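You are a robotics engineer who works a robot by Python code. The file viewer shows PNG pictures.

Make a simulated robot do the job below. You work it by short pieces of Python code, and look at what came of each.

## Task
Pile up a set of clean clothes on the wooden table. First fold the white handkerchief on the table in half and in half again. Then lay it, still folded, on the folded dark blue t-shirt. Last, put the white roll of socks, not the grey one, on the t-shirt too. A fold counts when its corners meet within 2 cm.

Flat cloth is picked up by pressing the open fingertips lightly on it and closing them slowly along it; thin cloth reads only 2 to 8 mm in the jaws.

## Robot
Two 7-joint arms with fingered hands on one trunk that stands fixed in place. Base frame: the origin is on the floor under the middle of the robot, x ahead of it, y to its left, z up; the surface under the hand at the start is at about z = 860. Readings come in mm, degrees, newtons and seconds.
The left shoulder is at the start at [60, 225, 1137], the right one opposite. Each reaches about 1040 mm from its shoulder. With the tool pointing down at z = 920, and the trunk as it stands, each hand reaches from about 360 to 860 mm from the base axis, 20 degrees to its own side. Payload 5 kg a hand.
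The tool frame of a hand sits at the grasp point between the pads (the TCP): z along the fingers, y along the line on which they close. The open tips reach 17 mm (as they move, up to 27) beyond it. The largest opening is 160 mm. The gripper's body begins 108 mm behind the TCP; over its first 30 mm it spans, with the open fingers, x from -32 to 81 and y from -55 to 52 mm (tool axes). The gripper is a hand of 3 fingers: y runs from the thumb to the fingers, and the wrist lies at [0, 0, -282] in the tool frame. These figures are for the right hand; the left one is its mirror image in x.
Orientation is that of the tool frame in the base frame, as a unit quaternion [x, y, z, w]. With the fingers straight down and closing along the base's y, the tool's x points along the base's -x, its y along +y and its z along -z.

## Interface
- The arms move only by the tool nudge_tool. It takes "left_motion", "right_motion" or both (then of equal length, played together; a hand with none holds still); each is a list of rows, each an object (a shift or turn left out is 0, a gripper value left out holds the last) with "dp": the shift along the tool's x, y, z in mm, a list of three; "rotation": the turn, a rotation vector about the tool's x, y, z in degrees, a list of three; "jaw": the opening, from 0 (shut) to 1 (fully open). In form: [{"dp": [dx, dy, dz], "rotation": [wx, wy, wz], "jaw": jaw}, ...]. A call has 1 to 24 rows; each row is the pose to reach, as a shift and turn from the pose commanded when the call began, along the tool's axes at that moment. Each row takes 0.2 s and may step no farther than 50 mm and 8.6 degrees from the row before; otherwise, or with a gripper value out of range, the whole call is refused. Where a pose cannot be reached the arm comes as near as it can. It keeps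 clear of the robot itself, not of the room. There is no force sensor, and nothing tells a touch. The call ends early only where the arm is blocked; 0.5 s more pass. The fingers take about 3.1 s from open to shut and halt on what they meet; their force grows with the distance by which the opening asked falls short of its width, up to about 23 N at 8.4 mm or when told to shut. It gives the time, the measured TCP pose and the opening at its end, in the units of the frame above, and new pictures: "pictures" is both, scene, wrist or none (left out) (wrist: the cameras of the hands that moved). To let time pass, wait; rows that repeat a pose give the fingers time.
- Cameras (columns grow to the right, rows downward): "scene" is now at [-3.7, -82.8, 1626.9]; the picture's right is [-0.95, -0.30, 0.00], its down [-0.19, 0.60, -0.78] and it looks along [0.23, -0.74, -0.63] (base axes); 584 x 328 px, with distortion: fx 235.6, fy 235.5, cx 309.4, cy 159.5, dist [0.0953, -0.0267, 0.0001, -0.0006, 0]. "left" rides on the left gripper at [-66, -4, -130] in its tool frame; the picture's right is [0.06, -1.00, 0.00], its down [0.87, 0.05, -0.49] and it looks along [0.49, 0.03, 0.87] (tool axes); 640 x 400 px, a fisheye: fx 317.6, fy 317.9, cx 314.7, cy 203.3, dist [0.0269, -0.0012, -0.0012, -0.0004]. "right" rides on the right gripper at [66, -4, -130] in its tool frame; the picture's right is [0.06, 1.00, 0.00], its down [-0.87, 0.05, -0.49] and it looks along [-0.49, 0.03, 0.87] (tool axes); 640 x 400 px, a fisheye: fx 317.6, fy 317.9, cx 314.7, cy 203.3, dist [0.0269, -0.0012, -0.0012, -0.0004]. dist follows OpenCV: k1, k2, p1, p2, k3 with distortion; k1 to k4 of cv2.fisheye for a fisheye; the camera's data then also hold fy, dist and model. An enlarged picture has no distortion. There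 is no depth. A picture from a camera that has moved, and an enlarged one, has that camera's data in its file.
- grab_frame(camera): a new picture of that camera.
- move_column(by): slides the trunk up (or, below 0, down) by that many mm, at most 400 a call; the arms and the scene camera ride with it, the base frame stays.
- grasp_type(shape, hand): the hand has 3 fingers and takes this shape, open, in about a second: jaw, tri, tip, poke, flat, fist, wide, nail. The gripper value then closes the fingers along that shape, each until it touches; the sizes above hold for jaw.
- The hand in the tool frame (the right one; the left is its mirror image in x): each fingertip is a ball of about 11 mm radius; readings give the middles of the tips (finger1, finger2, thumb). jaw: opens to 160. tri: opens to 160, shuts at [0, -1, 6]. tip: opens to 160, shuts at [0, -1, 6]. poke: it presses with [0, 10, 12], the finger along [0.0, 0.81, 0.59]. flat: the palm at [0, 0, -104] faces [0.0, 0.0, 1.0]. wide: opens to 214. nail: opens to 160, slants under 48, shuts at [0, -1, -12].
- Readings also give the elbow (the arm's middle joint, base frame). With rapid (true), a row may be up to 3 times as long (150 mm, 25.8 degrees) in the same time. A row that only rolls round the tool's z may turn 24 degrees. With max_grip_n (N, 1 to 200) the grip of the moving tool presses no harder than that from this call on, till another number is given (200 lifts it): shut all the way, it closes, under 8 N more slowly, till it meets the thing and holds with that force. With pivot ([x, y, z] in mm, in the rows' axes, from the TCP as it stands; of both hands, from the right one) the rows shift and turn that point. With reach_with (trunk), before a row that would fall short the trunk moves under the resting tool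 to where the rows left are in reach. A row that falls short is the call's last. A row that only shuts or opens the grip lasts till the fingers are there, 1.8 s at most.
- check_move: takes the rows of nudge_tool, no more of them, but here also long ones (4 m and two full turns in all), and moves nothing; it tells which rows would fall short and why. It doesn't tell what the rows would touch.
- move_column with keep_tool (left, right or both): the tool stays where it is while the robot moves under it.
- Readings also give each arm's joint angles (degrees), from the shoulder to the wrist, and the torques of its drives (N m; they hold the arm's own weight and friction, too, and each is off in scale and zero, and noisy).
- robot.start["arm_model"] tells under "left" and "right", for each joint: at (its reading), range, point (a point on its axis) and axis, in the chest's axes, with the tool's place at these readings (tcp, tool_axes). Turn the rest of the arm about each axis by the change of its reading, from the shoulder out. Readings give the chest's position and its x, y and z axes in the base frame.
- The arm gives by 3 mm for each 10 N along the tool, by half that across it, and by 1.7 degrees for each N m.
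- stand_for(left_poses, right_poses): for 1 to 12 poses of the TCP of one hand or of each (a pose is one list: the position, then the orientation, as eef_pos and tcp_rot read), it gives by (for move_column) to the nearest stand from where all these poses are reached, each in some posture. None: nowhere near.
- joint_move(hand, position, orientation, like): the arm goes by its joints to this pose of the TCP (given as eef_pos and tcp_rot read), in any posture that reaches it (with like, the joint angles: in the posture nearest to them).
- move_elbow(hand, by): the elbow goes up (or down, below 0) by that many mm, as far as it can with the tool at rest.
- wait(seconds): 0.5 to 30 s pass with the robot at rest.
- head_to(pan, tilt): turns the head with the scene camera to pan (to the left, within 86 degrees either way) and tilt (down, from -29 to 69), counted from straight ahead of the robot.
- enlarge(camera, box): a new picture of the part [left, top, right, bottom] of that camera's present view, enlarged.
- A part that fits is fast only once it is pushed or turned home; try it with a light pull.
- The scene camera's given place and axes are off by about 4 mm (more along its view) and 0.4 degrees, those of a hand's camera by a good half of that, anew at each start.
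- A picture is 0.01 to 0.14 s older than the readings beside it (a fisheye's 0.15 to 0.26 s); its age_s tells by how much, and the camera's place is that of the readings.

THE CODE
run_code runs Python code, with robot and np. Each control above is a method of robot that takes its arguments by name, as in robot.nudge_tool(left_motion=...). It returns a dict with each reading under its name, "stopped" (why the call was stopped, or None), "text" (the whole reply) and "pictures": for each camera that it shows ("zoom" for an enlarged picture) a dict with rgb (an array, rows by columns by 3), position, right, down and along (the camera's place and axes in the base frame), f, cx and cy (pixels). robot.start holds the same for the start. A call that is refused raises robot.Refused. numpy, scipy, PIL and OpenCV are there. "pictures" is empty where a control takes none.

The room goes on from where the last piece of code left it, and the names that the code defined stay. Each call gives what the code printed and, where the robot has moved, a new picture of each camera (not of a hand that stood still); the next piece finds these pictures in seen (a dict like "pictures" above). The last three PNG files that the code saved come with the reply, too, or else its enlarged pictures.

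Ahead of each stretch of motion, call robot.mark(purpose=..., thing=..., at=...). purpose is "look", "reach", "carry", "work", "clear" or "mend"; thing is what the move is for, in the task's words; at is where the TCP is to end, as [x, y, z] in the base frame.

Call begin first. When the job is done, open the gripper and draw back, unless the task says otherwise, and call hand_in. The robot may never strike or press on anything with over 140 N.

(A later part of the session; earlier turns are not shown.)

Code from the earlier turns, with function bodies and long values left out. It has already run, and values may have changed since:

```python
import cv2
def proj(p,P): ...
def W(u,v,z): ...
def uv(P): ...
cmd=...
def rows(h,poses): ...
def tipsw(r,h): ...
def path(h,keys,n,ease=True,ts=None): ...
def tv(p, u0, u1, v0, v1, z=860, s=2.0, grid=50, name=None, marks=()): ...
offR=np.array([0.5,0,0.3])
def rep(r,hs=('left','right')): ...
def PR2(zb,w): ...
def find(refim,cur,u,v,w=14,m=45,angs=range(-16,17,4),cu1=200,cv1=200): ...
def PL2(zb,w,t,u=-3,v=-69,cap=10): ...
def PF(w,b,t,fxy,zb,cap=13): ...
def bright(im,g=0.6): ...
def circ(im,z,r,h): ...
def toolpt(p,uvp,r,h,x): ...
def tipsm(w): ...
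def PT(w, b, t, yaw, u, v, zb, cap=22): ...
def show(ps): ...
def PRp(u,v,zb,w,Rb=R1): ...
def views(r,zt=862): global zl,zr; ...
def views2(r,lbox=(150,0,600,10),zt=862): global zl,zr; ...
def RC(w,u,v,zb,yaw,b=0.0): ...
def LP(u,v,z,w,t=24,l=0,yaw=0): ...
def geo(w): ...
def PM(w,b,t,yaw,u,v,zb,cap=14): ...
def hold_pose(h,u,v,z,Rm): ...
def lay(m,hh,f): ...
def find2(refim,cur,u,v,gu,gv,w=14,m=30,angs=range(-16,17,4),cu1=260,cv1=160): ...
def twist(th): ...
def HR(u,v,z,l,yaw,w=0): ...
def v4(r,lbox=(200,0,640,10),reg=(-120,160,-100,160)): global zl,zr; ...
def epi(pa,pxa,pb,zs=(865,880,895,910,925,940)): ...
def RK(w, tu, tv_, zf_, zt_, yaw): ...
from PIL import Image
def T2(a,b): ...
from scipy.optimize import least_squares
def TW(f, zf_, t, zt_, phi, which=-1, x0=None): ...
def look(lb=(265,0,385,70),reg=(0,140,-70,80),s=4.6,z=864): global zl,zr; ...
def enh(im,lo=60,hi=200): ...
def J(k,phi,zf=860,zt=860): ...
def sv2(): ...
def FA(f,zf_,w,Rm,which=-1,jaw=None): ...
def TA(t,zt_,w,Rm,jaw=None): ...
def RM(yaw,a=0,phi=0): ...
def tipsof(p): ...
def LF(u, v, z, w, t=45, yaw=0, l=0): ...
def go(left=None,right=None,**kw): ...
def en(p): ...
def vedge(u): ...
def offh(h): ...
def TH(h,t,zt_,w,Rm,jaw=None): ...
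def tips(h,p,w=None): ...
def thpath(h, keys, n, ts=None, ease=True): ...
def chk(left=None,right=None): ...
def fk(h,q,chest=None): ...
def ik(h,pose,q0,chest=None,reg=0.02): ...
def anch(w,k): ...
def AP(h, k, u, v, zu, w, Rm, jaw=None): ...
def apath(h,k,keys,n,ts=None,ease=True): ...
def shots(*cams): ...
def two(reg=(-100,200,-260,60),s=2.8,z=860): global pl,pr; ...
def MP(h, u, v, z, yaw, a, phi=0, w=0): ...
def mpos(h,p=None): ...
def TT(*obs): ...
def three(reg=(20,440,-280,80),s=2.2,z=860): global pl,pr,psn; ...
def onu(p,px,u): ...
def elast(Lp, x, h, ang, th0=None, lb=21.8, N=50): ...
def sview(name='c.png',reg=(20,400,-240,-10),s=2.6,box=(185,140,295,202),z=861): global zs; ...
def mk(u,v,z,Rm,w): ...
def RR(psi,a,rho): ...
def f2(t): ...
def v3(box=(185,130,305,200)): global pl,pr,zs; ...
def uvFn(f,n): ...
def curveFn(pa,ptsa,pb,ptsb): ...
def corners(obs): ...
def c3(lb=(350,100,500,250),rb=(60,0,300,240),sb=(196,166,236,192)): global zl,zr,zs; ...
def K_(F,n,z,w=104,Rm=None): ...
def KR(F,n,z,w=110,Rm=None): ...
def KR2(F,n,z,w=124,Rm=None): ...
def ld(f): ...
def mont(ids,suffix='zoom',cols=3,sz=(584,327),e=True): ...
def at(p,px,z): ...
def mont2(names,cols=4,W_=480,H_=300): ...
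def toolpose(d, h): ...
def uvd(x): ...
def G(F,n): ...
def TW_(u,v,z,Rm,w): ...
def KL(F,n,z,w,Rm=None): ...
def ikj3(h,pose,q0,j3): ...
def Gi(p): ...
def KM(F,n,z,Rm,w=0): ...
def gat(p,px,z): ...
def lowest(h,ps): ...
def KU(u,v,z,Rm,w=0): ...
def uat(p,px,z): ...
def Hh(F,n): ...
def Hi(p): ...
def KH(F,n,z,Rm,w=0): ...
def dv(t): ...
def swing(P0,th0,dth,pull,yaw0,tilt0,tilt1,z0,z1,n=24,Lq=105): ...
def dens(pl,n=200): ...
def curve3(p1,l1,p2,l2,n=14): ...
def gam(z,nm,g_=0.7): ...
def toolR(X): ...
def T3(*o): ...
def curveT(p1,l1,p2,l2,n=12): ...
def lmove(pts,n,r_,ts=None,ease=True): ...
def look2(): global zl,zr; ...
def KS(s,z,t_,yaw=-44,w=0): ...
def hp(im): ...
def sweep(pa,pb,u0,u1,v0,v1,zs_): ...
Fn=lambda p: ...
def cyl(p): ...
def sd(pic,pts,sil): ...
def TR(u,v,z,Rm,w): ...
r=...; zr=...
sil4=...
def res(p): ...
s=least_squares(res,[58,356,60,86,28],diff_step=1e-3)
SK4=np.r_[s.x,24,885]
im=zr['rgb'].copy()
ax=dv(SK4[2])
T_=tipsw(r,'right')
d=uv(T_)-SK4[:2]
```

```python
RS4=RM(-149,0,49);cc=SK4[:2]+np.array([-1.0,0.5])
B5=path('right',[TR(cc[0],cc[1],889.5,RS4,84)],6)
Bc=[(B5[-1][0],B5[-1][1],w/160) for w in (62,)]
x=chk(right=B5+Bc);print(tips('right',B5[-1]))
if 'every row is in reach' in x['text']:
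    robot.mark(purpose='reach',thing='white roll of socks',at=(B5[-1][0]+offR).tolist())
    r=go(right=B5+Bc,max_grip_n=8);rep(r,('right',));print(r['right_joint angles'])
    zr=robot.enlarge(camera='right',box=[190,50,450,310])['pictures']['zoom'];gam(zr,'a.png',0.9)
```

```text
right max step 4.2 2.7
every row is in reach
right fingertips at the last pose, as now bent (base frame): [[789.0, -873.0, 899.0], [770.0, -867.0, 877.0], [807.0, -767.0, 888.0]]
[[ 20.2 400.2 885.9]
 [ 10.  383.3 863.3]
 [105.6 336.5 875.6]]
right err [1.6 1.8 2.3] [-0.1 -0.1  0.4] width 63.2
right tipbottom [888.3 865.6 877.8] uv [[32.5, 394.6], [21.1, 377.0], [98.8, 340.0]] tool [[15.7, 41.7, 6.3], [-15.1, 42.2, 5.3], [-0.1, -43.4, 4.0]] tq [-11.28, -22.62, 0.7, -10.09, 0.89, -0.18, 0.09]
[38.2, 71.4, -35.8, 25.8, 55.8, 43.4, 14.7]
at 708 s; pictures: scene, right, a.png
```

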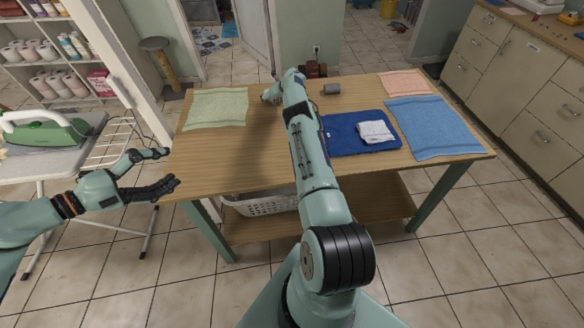

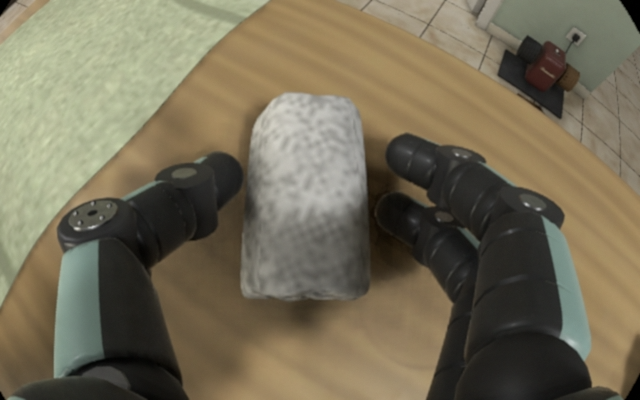

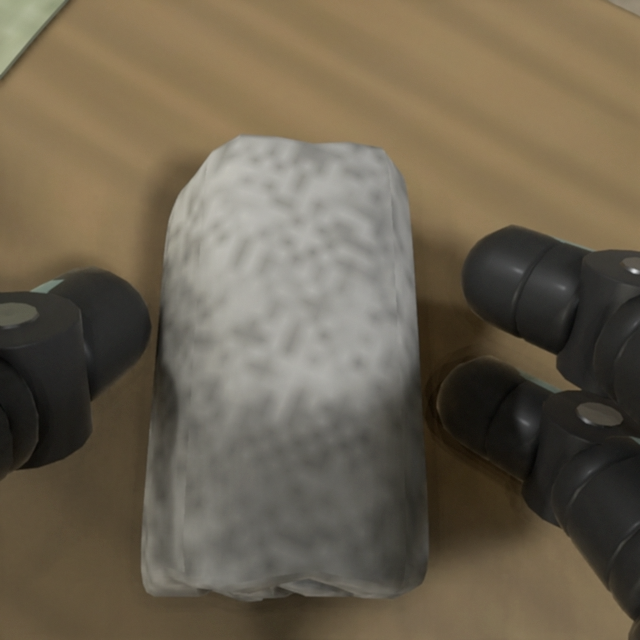

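```python
p_=TR(cc[0],cc[1],886.5,RS4,59)
Bc=[p_,(p_[0],p_[1],50/160)]
x=chk(right=Bc)
if 'every row is in reach' in x['text']:
    robot.mark(purpose='reach',thing='white roll of socks',at=(p_[0]+offR).tolist())
    r=go(right=Bc,max_grip_n=4);rep(r,('right',))
    zr=robot.enlarge(camera='right',box=[190,50,450,310])['pictures']['zoom'];gam(zr,'a.png',0.9)
```

```text
every row is in reach
right fingertips at the last pose, as now bent (base frame): [[792.0, -863.0, 896.0], [773.0, -857.0, 874.0], [804.0, -778.0, 886.0]]
right err [2.  1.  4.9] [-0.1 -0.2  0.2] width 58.2
right tipbottom [887.4 864.4 876.4] uv [[32.9, 394.0], [23.2, 377.1], [96.4, 344.0]] tool [[14.8, 40.3, 6.0], [-15.3, 39.8, 6.3], [0.1, -39.9, 5.7]] tq [-10.43, -21.11, 0.3, -8.5, 0.42, -0.02, 0.08]
at 709 s; pictures: scene, right, a.png
```

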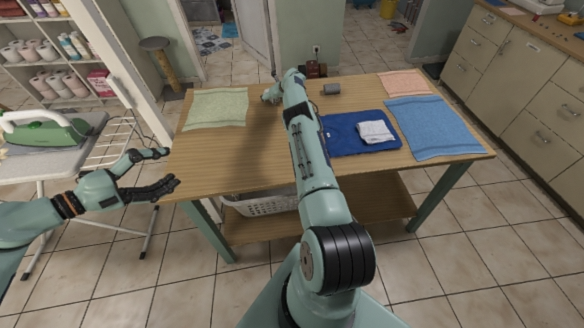

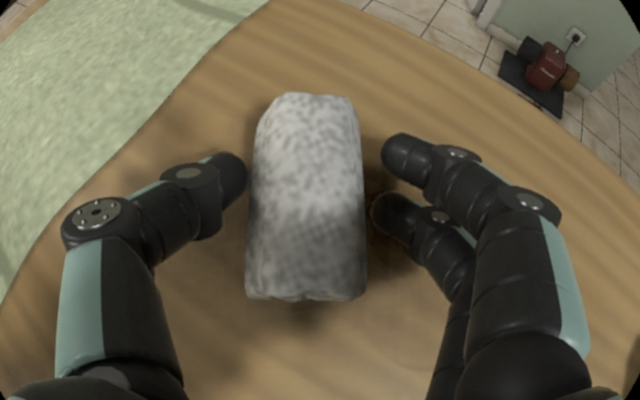

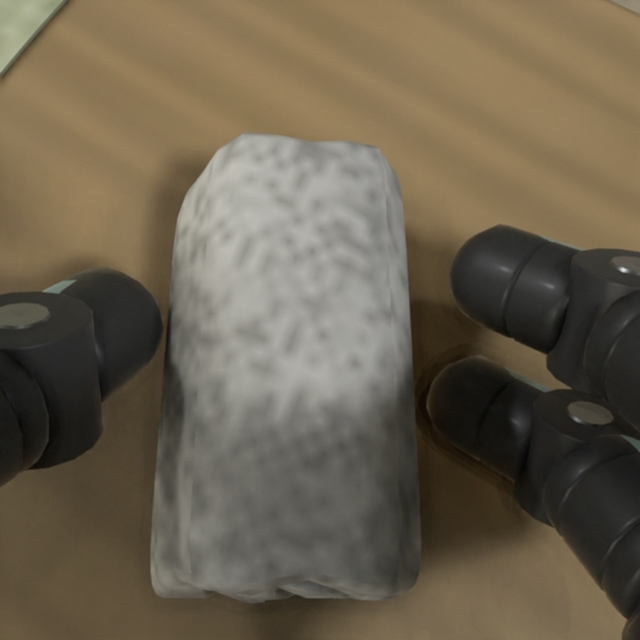

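```python
p_=tuple(cmd['right'])
up=path('right',[TR(cc[0]-8*ax[0],cc[1]-8*ax[1],915,RS4,50)],6)
Bc=[p_]*3+up
x=chk(right=Bc)
if 'every row is in reach' in x['text']:
    robot.mark(purpose='carry',thing='white roll of socks',at=(up[-1][0]+offR).tolist())
    r=go(right=Bc,max_grip_n=4);rep(r,('right',))
    zr=robot.enlarge(camera='right',box=[190,50,450,310])['pictures']['zoom'];gam(zr,'a.png',0.9)
    zs=robot.enlarge(camera='scene',box=[250,77,295,112])['pictures']['zoom'];Image.fromarray(cv2.resize(zs['rgb'],None,fx=1.6,fy=1.6,interpolation=cv2.INTER_CUBIC)).save('b.png')
```

```text
right max step 6.4 0.0
every row is in reach
right fingertips at the last pose, as now bent (base frame): [[785.0, -859.0, 925.0], [766.0, -854.0, 902.0], [796.0, -778.0, 914.0]]
right err [3.4 2.6 3. ] [-0.1 -0.1  0.2] width 56.9
right tipbottom [914.  891.6 903.7] uv [[31.8, 386.8], [22.3, 369.5], [94.0, 335.9]] tool [[15.0, 39.2, 6.3], [-14.8, 38.3, 6.0], [-0.1, -40.4, 4.4]] tq [-11.27, -22.9, 0.0, -10.08, 0.85, -0.1, 0.1]
at 711 s; pictures: scene, right, a.png, b.png
```

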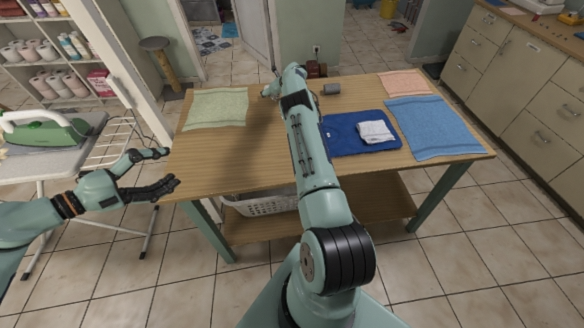

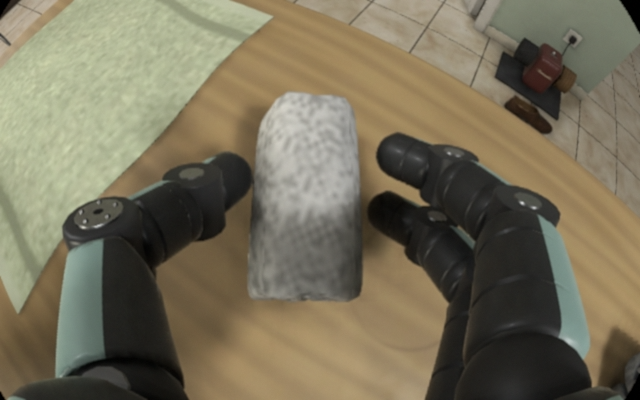

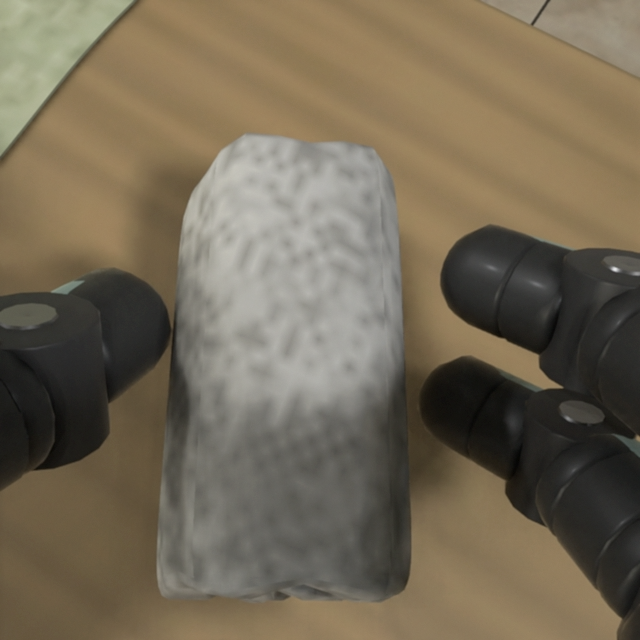

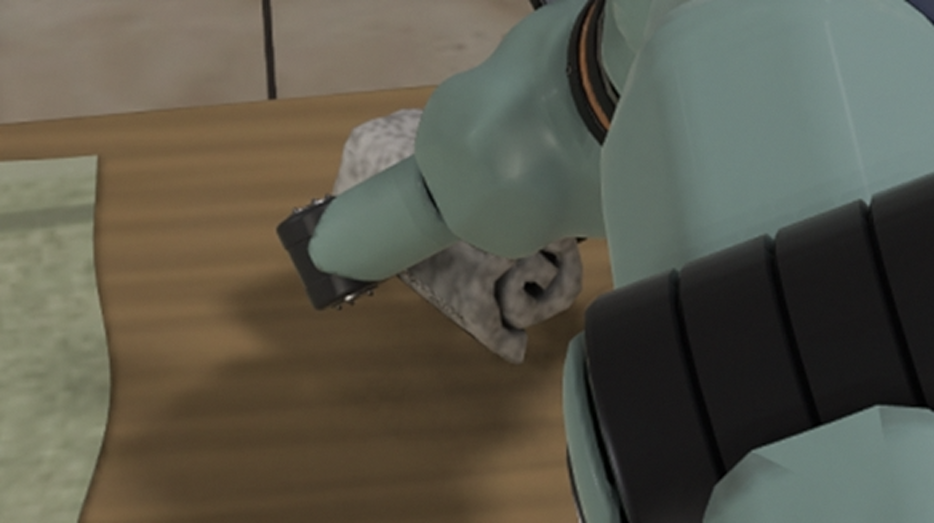

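```python
RS5=RM(-146,0,49)
C1=path('right',[TR(20,315,965,RS4,50),TR(-120,200,985,RM(-147,0,49),50),TR(-236,110,955,RS5,50),TR(-250,99,906,RS5,50)],24,ts=[0,0.17,0.48,0.76,1])
x=chk(right=C1)
if 'every row is in reach' in x['text']:
    robot.mark(purpose='carry',thing='white roll of socks',at=(C1[-1][0]+offR).tolist())
    r=go(right=C1,max_grip_n=4);rep(r,('right',));print(r['right_eef_pos'],r['right_joint angles'])
    zr=robot.enlarge(camera='right',box=[190,50,450,310])['pictures']['zoom'];gam(zr,'a.png',0.9)
    zs=robot.enlarge(camera='scene',box=[305,95,395,160])['pictures']['zoom'];Image.fromarray(cv2.resize(zs['rgb'],None,fx=1.6,fy=1.6,interpolation=cv2.INTER_CUBIC)).save('b.png')
```

```text
right max step 35.9 0.4
every row is in reach
right fingertips at the last pose, as now bent (base frame): [[391.0, -881.0, 915.0], [372.0, -876.0, 892.0], [397.0, -802.0, 905.0]]
right err [3.9 0.4 3.1] [-0.3 -0.2  0.3] width 56.8
right tipbottom [905.9 882.8 895.4] uv [[-270.5, 133.8], [-281.9, 118.5], [-213.7, 81.5]] tool [[15.1, 37.6, 5.4], [-14.8, 38.3, 6.0], [0.1, -38.8, 3.6]] tq [-3.1, -17.15, 0.93, -5.83, 0.37, 0.97, 0.16]
[387.4, -839.7, 908.8] [62.5, 35.0, -22.4, 91.5, 70.2, 59.8, -58.2]
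at 716 s; pictures: scene, right, a.png, b.png
```

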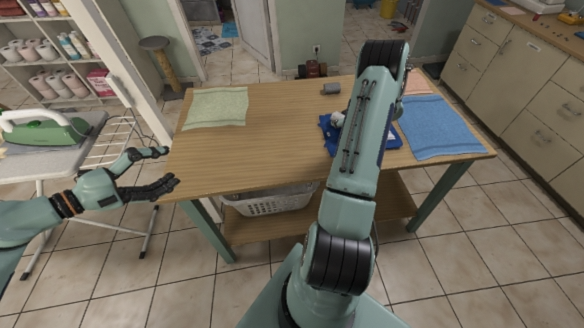

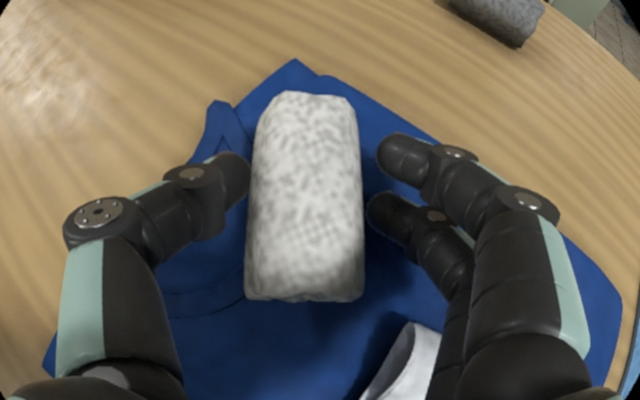

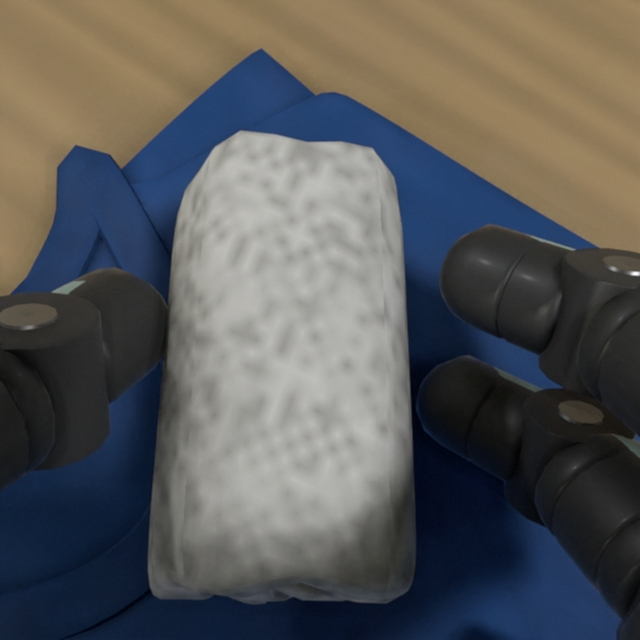

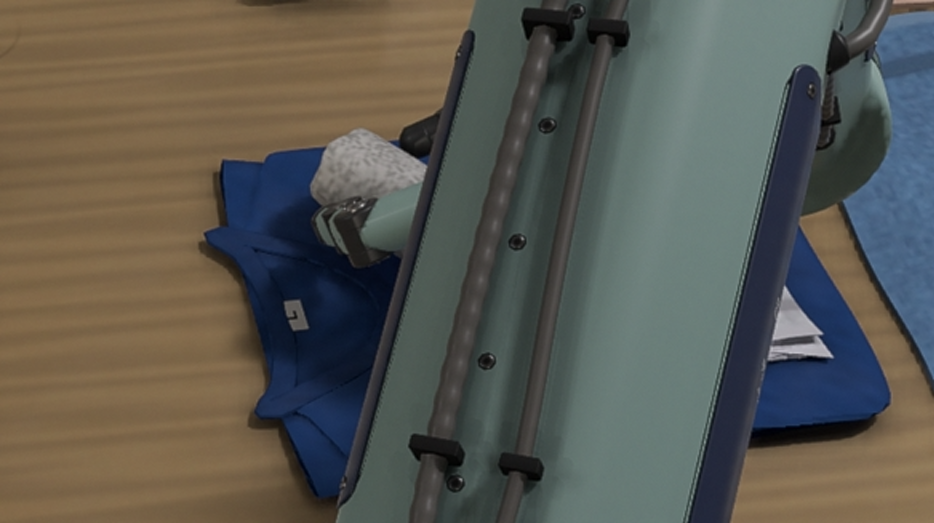

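```python
C2=path('right',[TR(-253,93,904,RS5,50),TR(-253,93,898,RS5,50)],5)
x=chk(right=C2)
if 'every row is in reach' in x['text']:
    robot.mark(purpose='carry',thing='white roll of socks',at=(C2[-1][0]+offR).tolist())
    r=go(right=C2,max_grip_n=4);rep(r,('right',));print(r['right_eef_pos'])
    zr=robot.enlarge(camera='right',box=[190,50,450,310])['pictures']['zoom'];gam(zr,'a.png',0.9)
```

```text
right max step 3.4 0.0
every row is in reach
right fingertips at the last pose, as now bent (base frame): [[385.0, -878.0, 907.0], [366.0, -874.0, 884.0], [391.0, -801.0, 897.0]]
right err [ 5.  -1.7 10.3] [-0.9 -0.6  0.4] width 56.3
right tipbottom [905.5 883.4 894.3] uv [[-274.0, 129.9], [-284.6, 113.4], [-217.3, 77.7]] tool [[15.1, 37.6, 5.4], [-14.5, 36.7, 4.7], [0.1, -38.8, 3.6]] tq [-0.2, -12.06, -1.58, -1.14, -1.61, -1.62, 0.47]
[382.2, -839.4, 908.0]
at 717 s; pictures: scene, right, a.png
```

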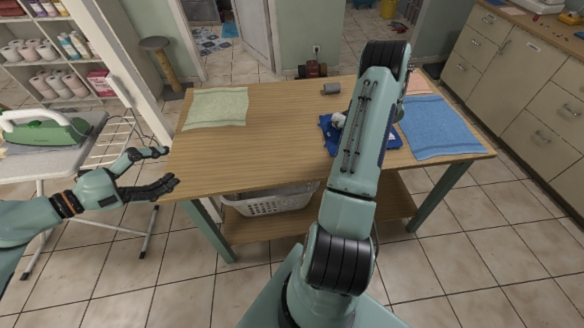

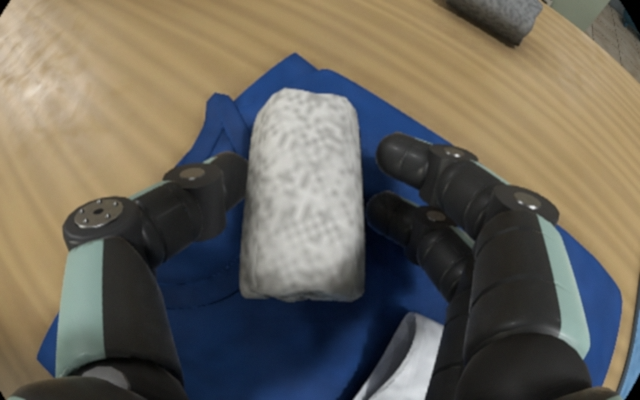

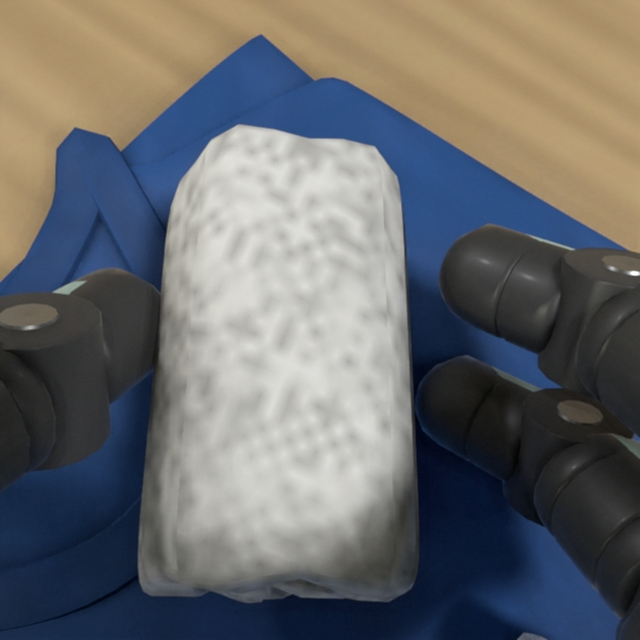

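```python
o1=[TR(-252,94,904,RS5,56),TR(-252,94,906,RS5,64),TR(-252,94,907,RS5,72),TR(-252,94,908,RS5,80),TR(-252,94,908,RS5,86),TR(-252,94,908,RS5,86)]
sv=list(cmd['right']);cmd['right']=list(o1[-1])
o2=path('right',[TR(-253,92,945,RS5,92),TR(-270,65,1010,RM(-140,0,36),100)],11)
cmd['right']=sv
x=chk(right=o1+o2)
if 'every row is in reach' in x['text']:
    robot.mark(purpose='clear',thing='white roll of socks',at=(o2[-1][0]+offR).tolist())
    r=go(right=o1+o2,max_grip_n=12);rep(r,('right',));print(r['right_eef_pos'])
    fr4=robot.grab_frame(camera='right')['pictures']['right']
    im=tv(fr4,-520,-120,-110,220,z=884,s=2.2,name='a.png')
```

```text
right max step 12.8 2.6
every row is in reach
right fingertips at the last pose, as now bent (base frame): [[359.0, -868.0, 1015.0], [334.0, -865.0, 998.0], [354.0, -790.0, 1008.0]]
right err [2.2 0.2 2.5] [-0.2 -0.1 -0. ] width 98.5
right tipbottom [1006.3  987.1  996.4] uv [[-304.9, 116.6], [-319.9, 98.8], [-220.3, 29.4]] tool [[15.3, 60.3, 5.1], [-14.8, 60.3, 6.9], [-0.3, -60.6, 5.5]] tq [-3.76, -16.31, 0.69, -8.54, 0.85, 1.01, 0.16]
[347.9, -828.8, 1012.2]
at 722 s; pictures: scene, right, a.png
```

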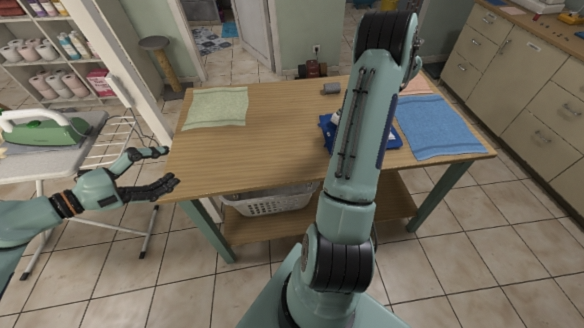

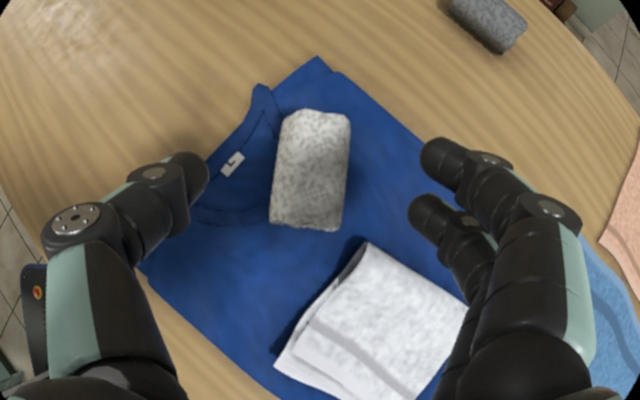

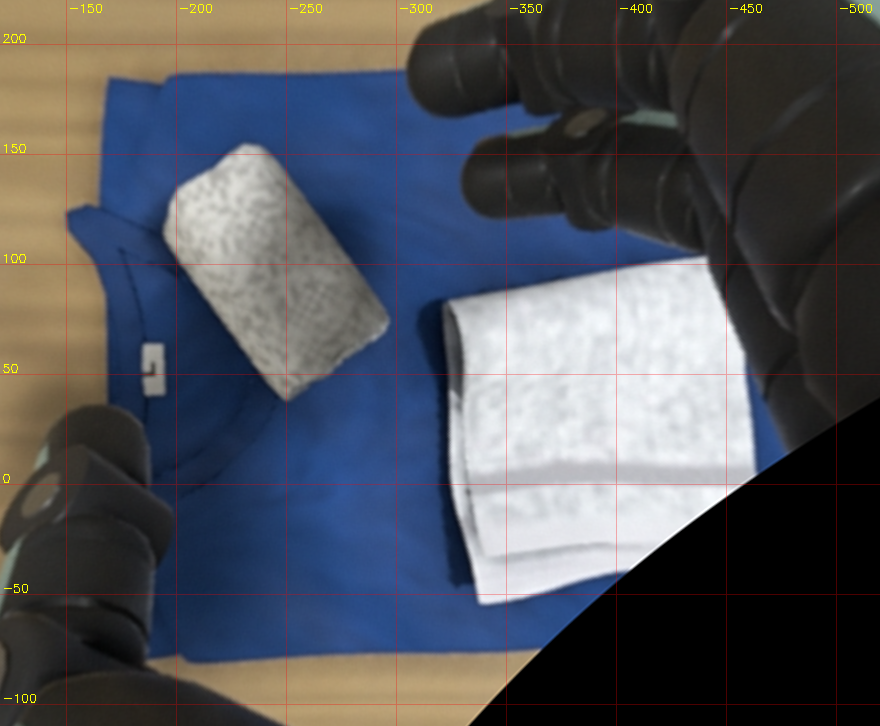

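```python
o3=path('right',[TR(-300,-10,1055,RM(-118,0,22),104),TR(-330,-70,1075,RM(-98,0,10),110)],12)
x=chk(right=o3)
if 'every row is in reach' in x['text']:
    robot.mark(purpose='clear',thing='white roll of socks',at=(o3[-1][0]+offR).tolist())
    r=go(right=o3);rep(r)
    fr5=robot.grab_frame(camera='right')['pictures']['right']
    pc=proj(fr5,W(-462,-28,880)[None])[0];print(pc)
    zr5=robot.enlarge(camera='right',box=[int(pc[0]-26),int(pc[1]-26),int(pc[0]+26),int(pc[1]+26)])['pictures']['zoom']
    im=(np.clip((zr5['rgb']/255.)**0.8,0,1)*255).astype(np.uint8)
    for p in proj(zr5,np.array([W(-467.6,-37.3,878.4),W(-464.4,-24.9,885.2),W(-455,-33,876.5)])): cv2.circle(im,(int(p[0]),int(p[1])),5,(255,0,0),1)
    Image.fromarray(im).save('a.png')
    im=tv(fr5,-520,-120,-110,220,z=884,s=2.2,name='b.png')
```

```text
right max step 18.0 5.4
every row is in reach
right fingertips at the last pose, as now bent (base frame): [[259.0, -812.0, 1073.0], [235.0, -829.0, 1066.0], [176.0, -722.0, 1070.0]]
right err [ 1.3 -0.7  0.3] [-0.2 -0.3 -0. ] width 109.0
left tipbottom [1033.  1033.6 1134.9] uv [[358.1, -242.7], [338.1, -265.6], [330.0, -240.0]] tool [[-15.2, 51.3, 5.9], [15.2, 50.5, 6.2], [0.4, -53.2, 4.1]] tq [-7.39, -21.63, 10.66, 0.15, 0.66, -0.86, -0.16]
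right tipbottom [1060.6 1055.3 1058.5] uv [[-323.9, -2.7], [-352.8, -6.3], [-319.8, -133.9]] tool [[14.3, 64.8, 6.4], [-15.3, 65.2, 6.5], [0.0, -65.7, 5.2]] tq [-3.98, -13.81, 0.18, -9.55, 0.01, 0.73, 0.22]
[354.44542171 246.88001518]
at 725 s; pictures: scene, right, a.png, b.png
```

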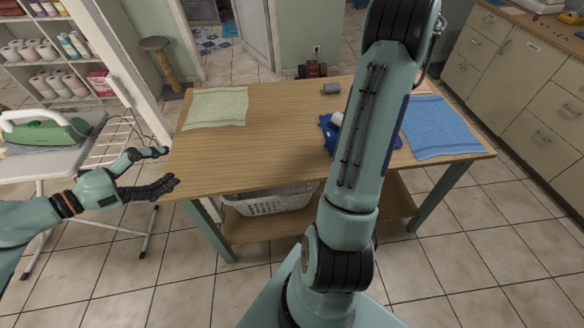

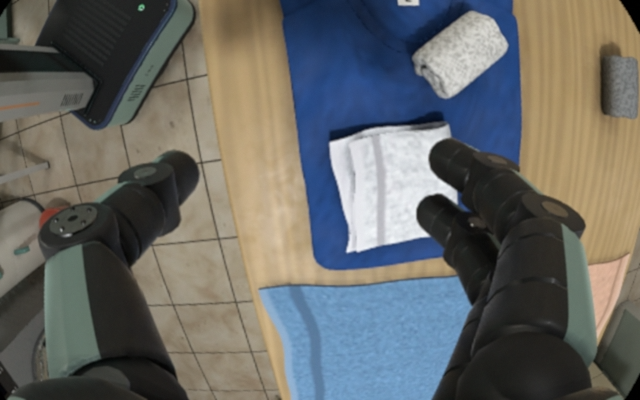

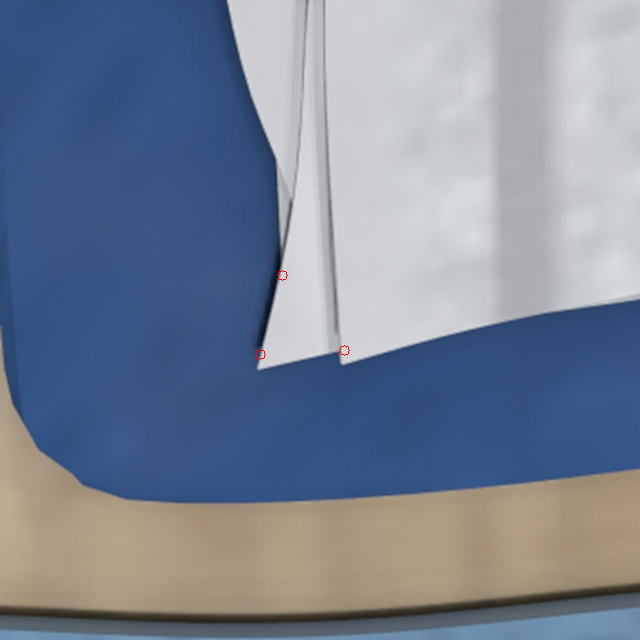

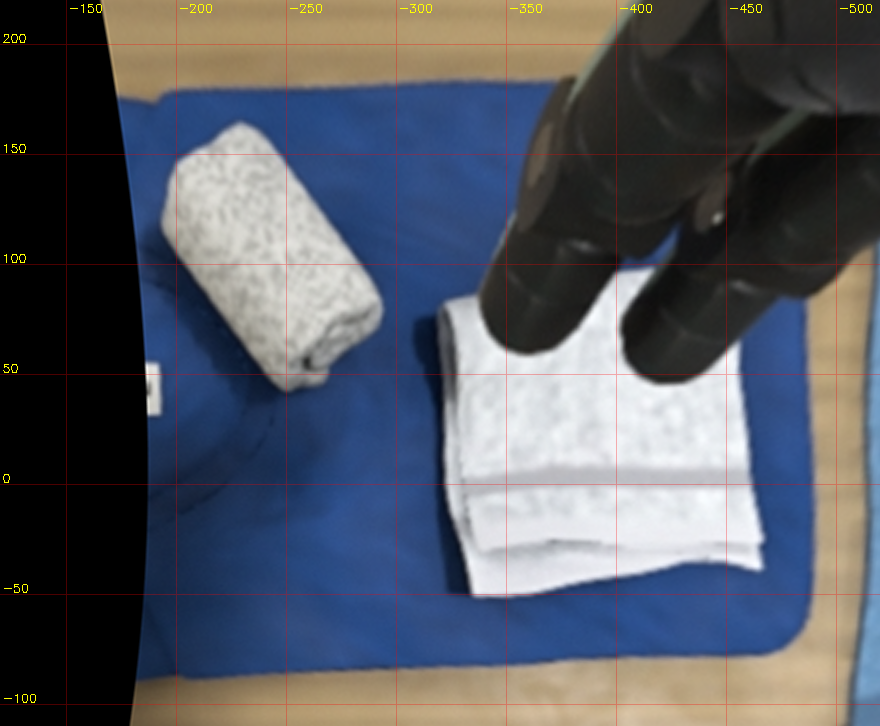

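Request:
hand_in()

```text
Handed in.
```

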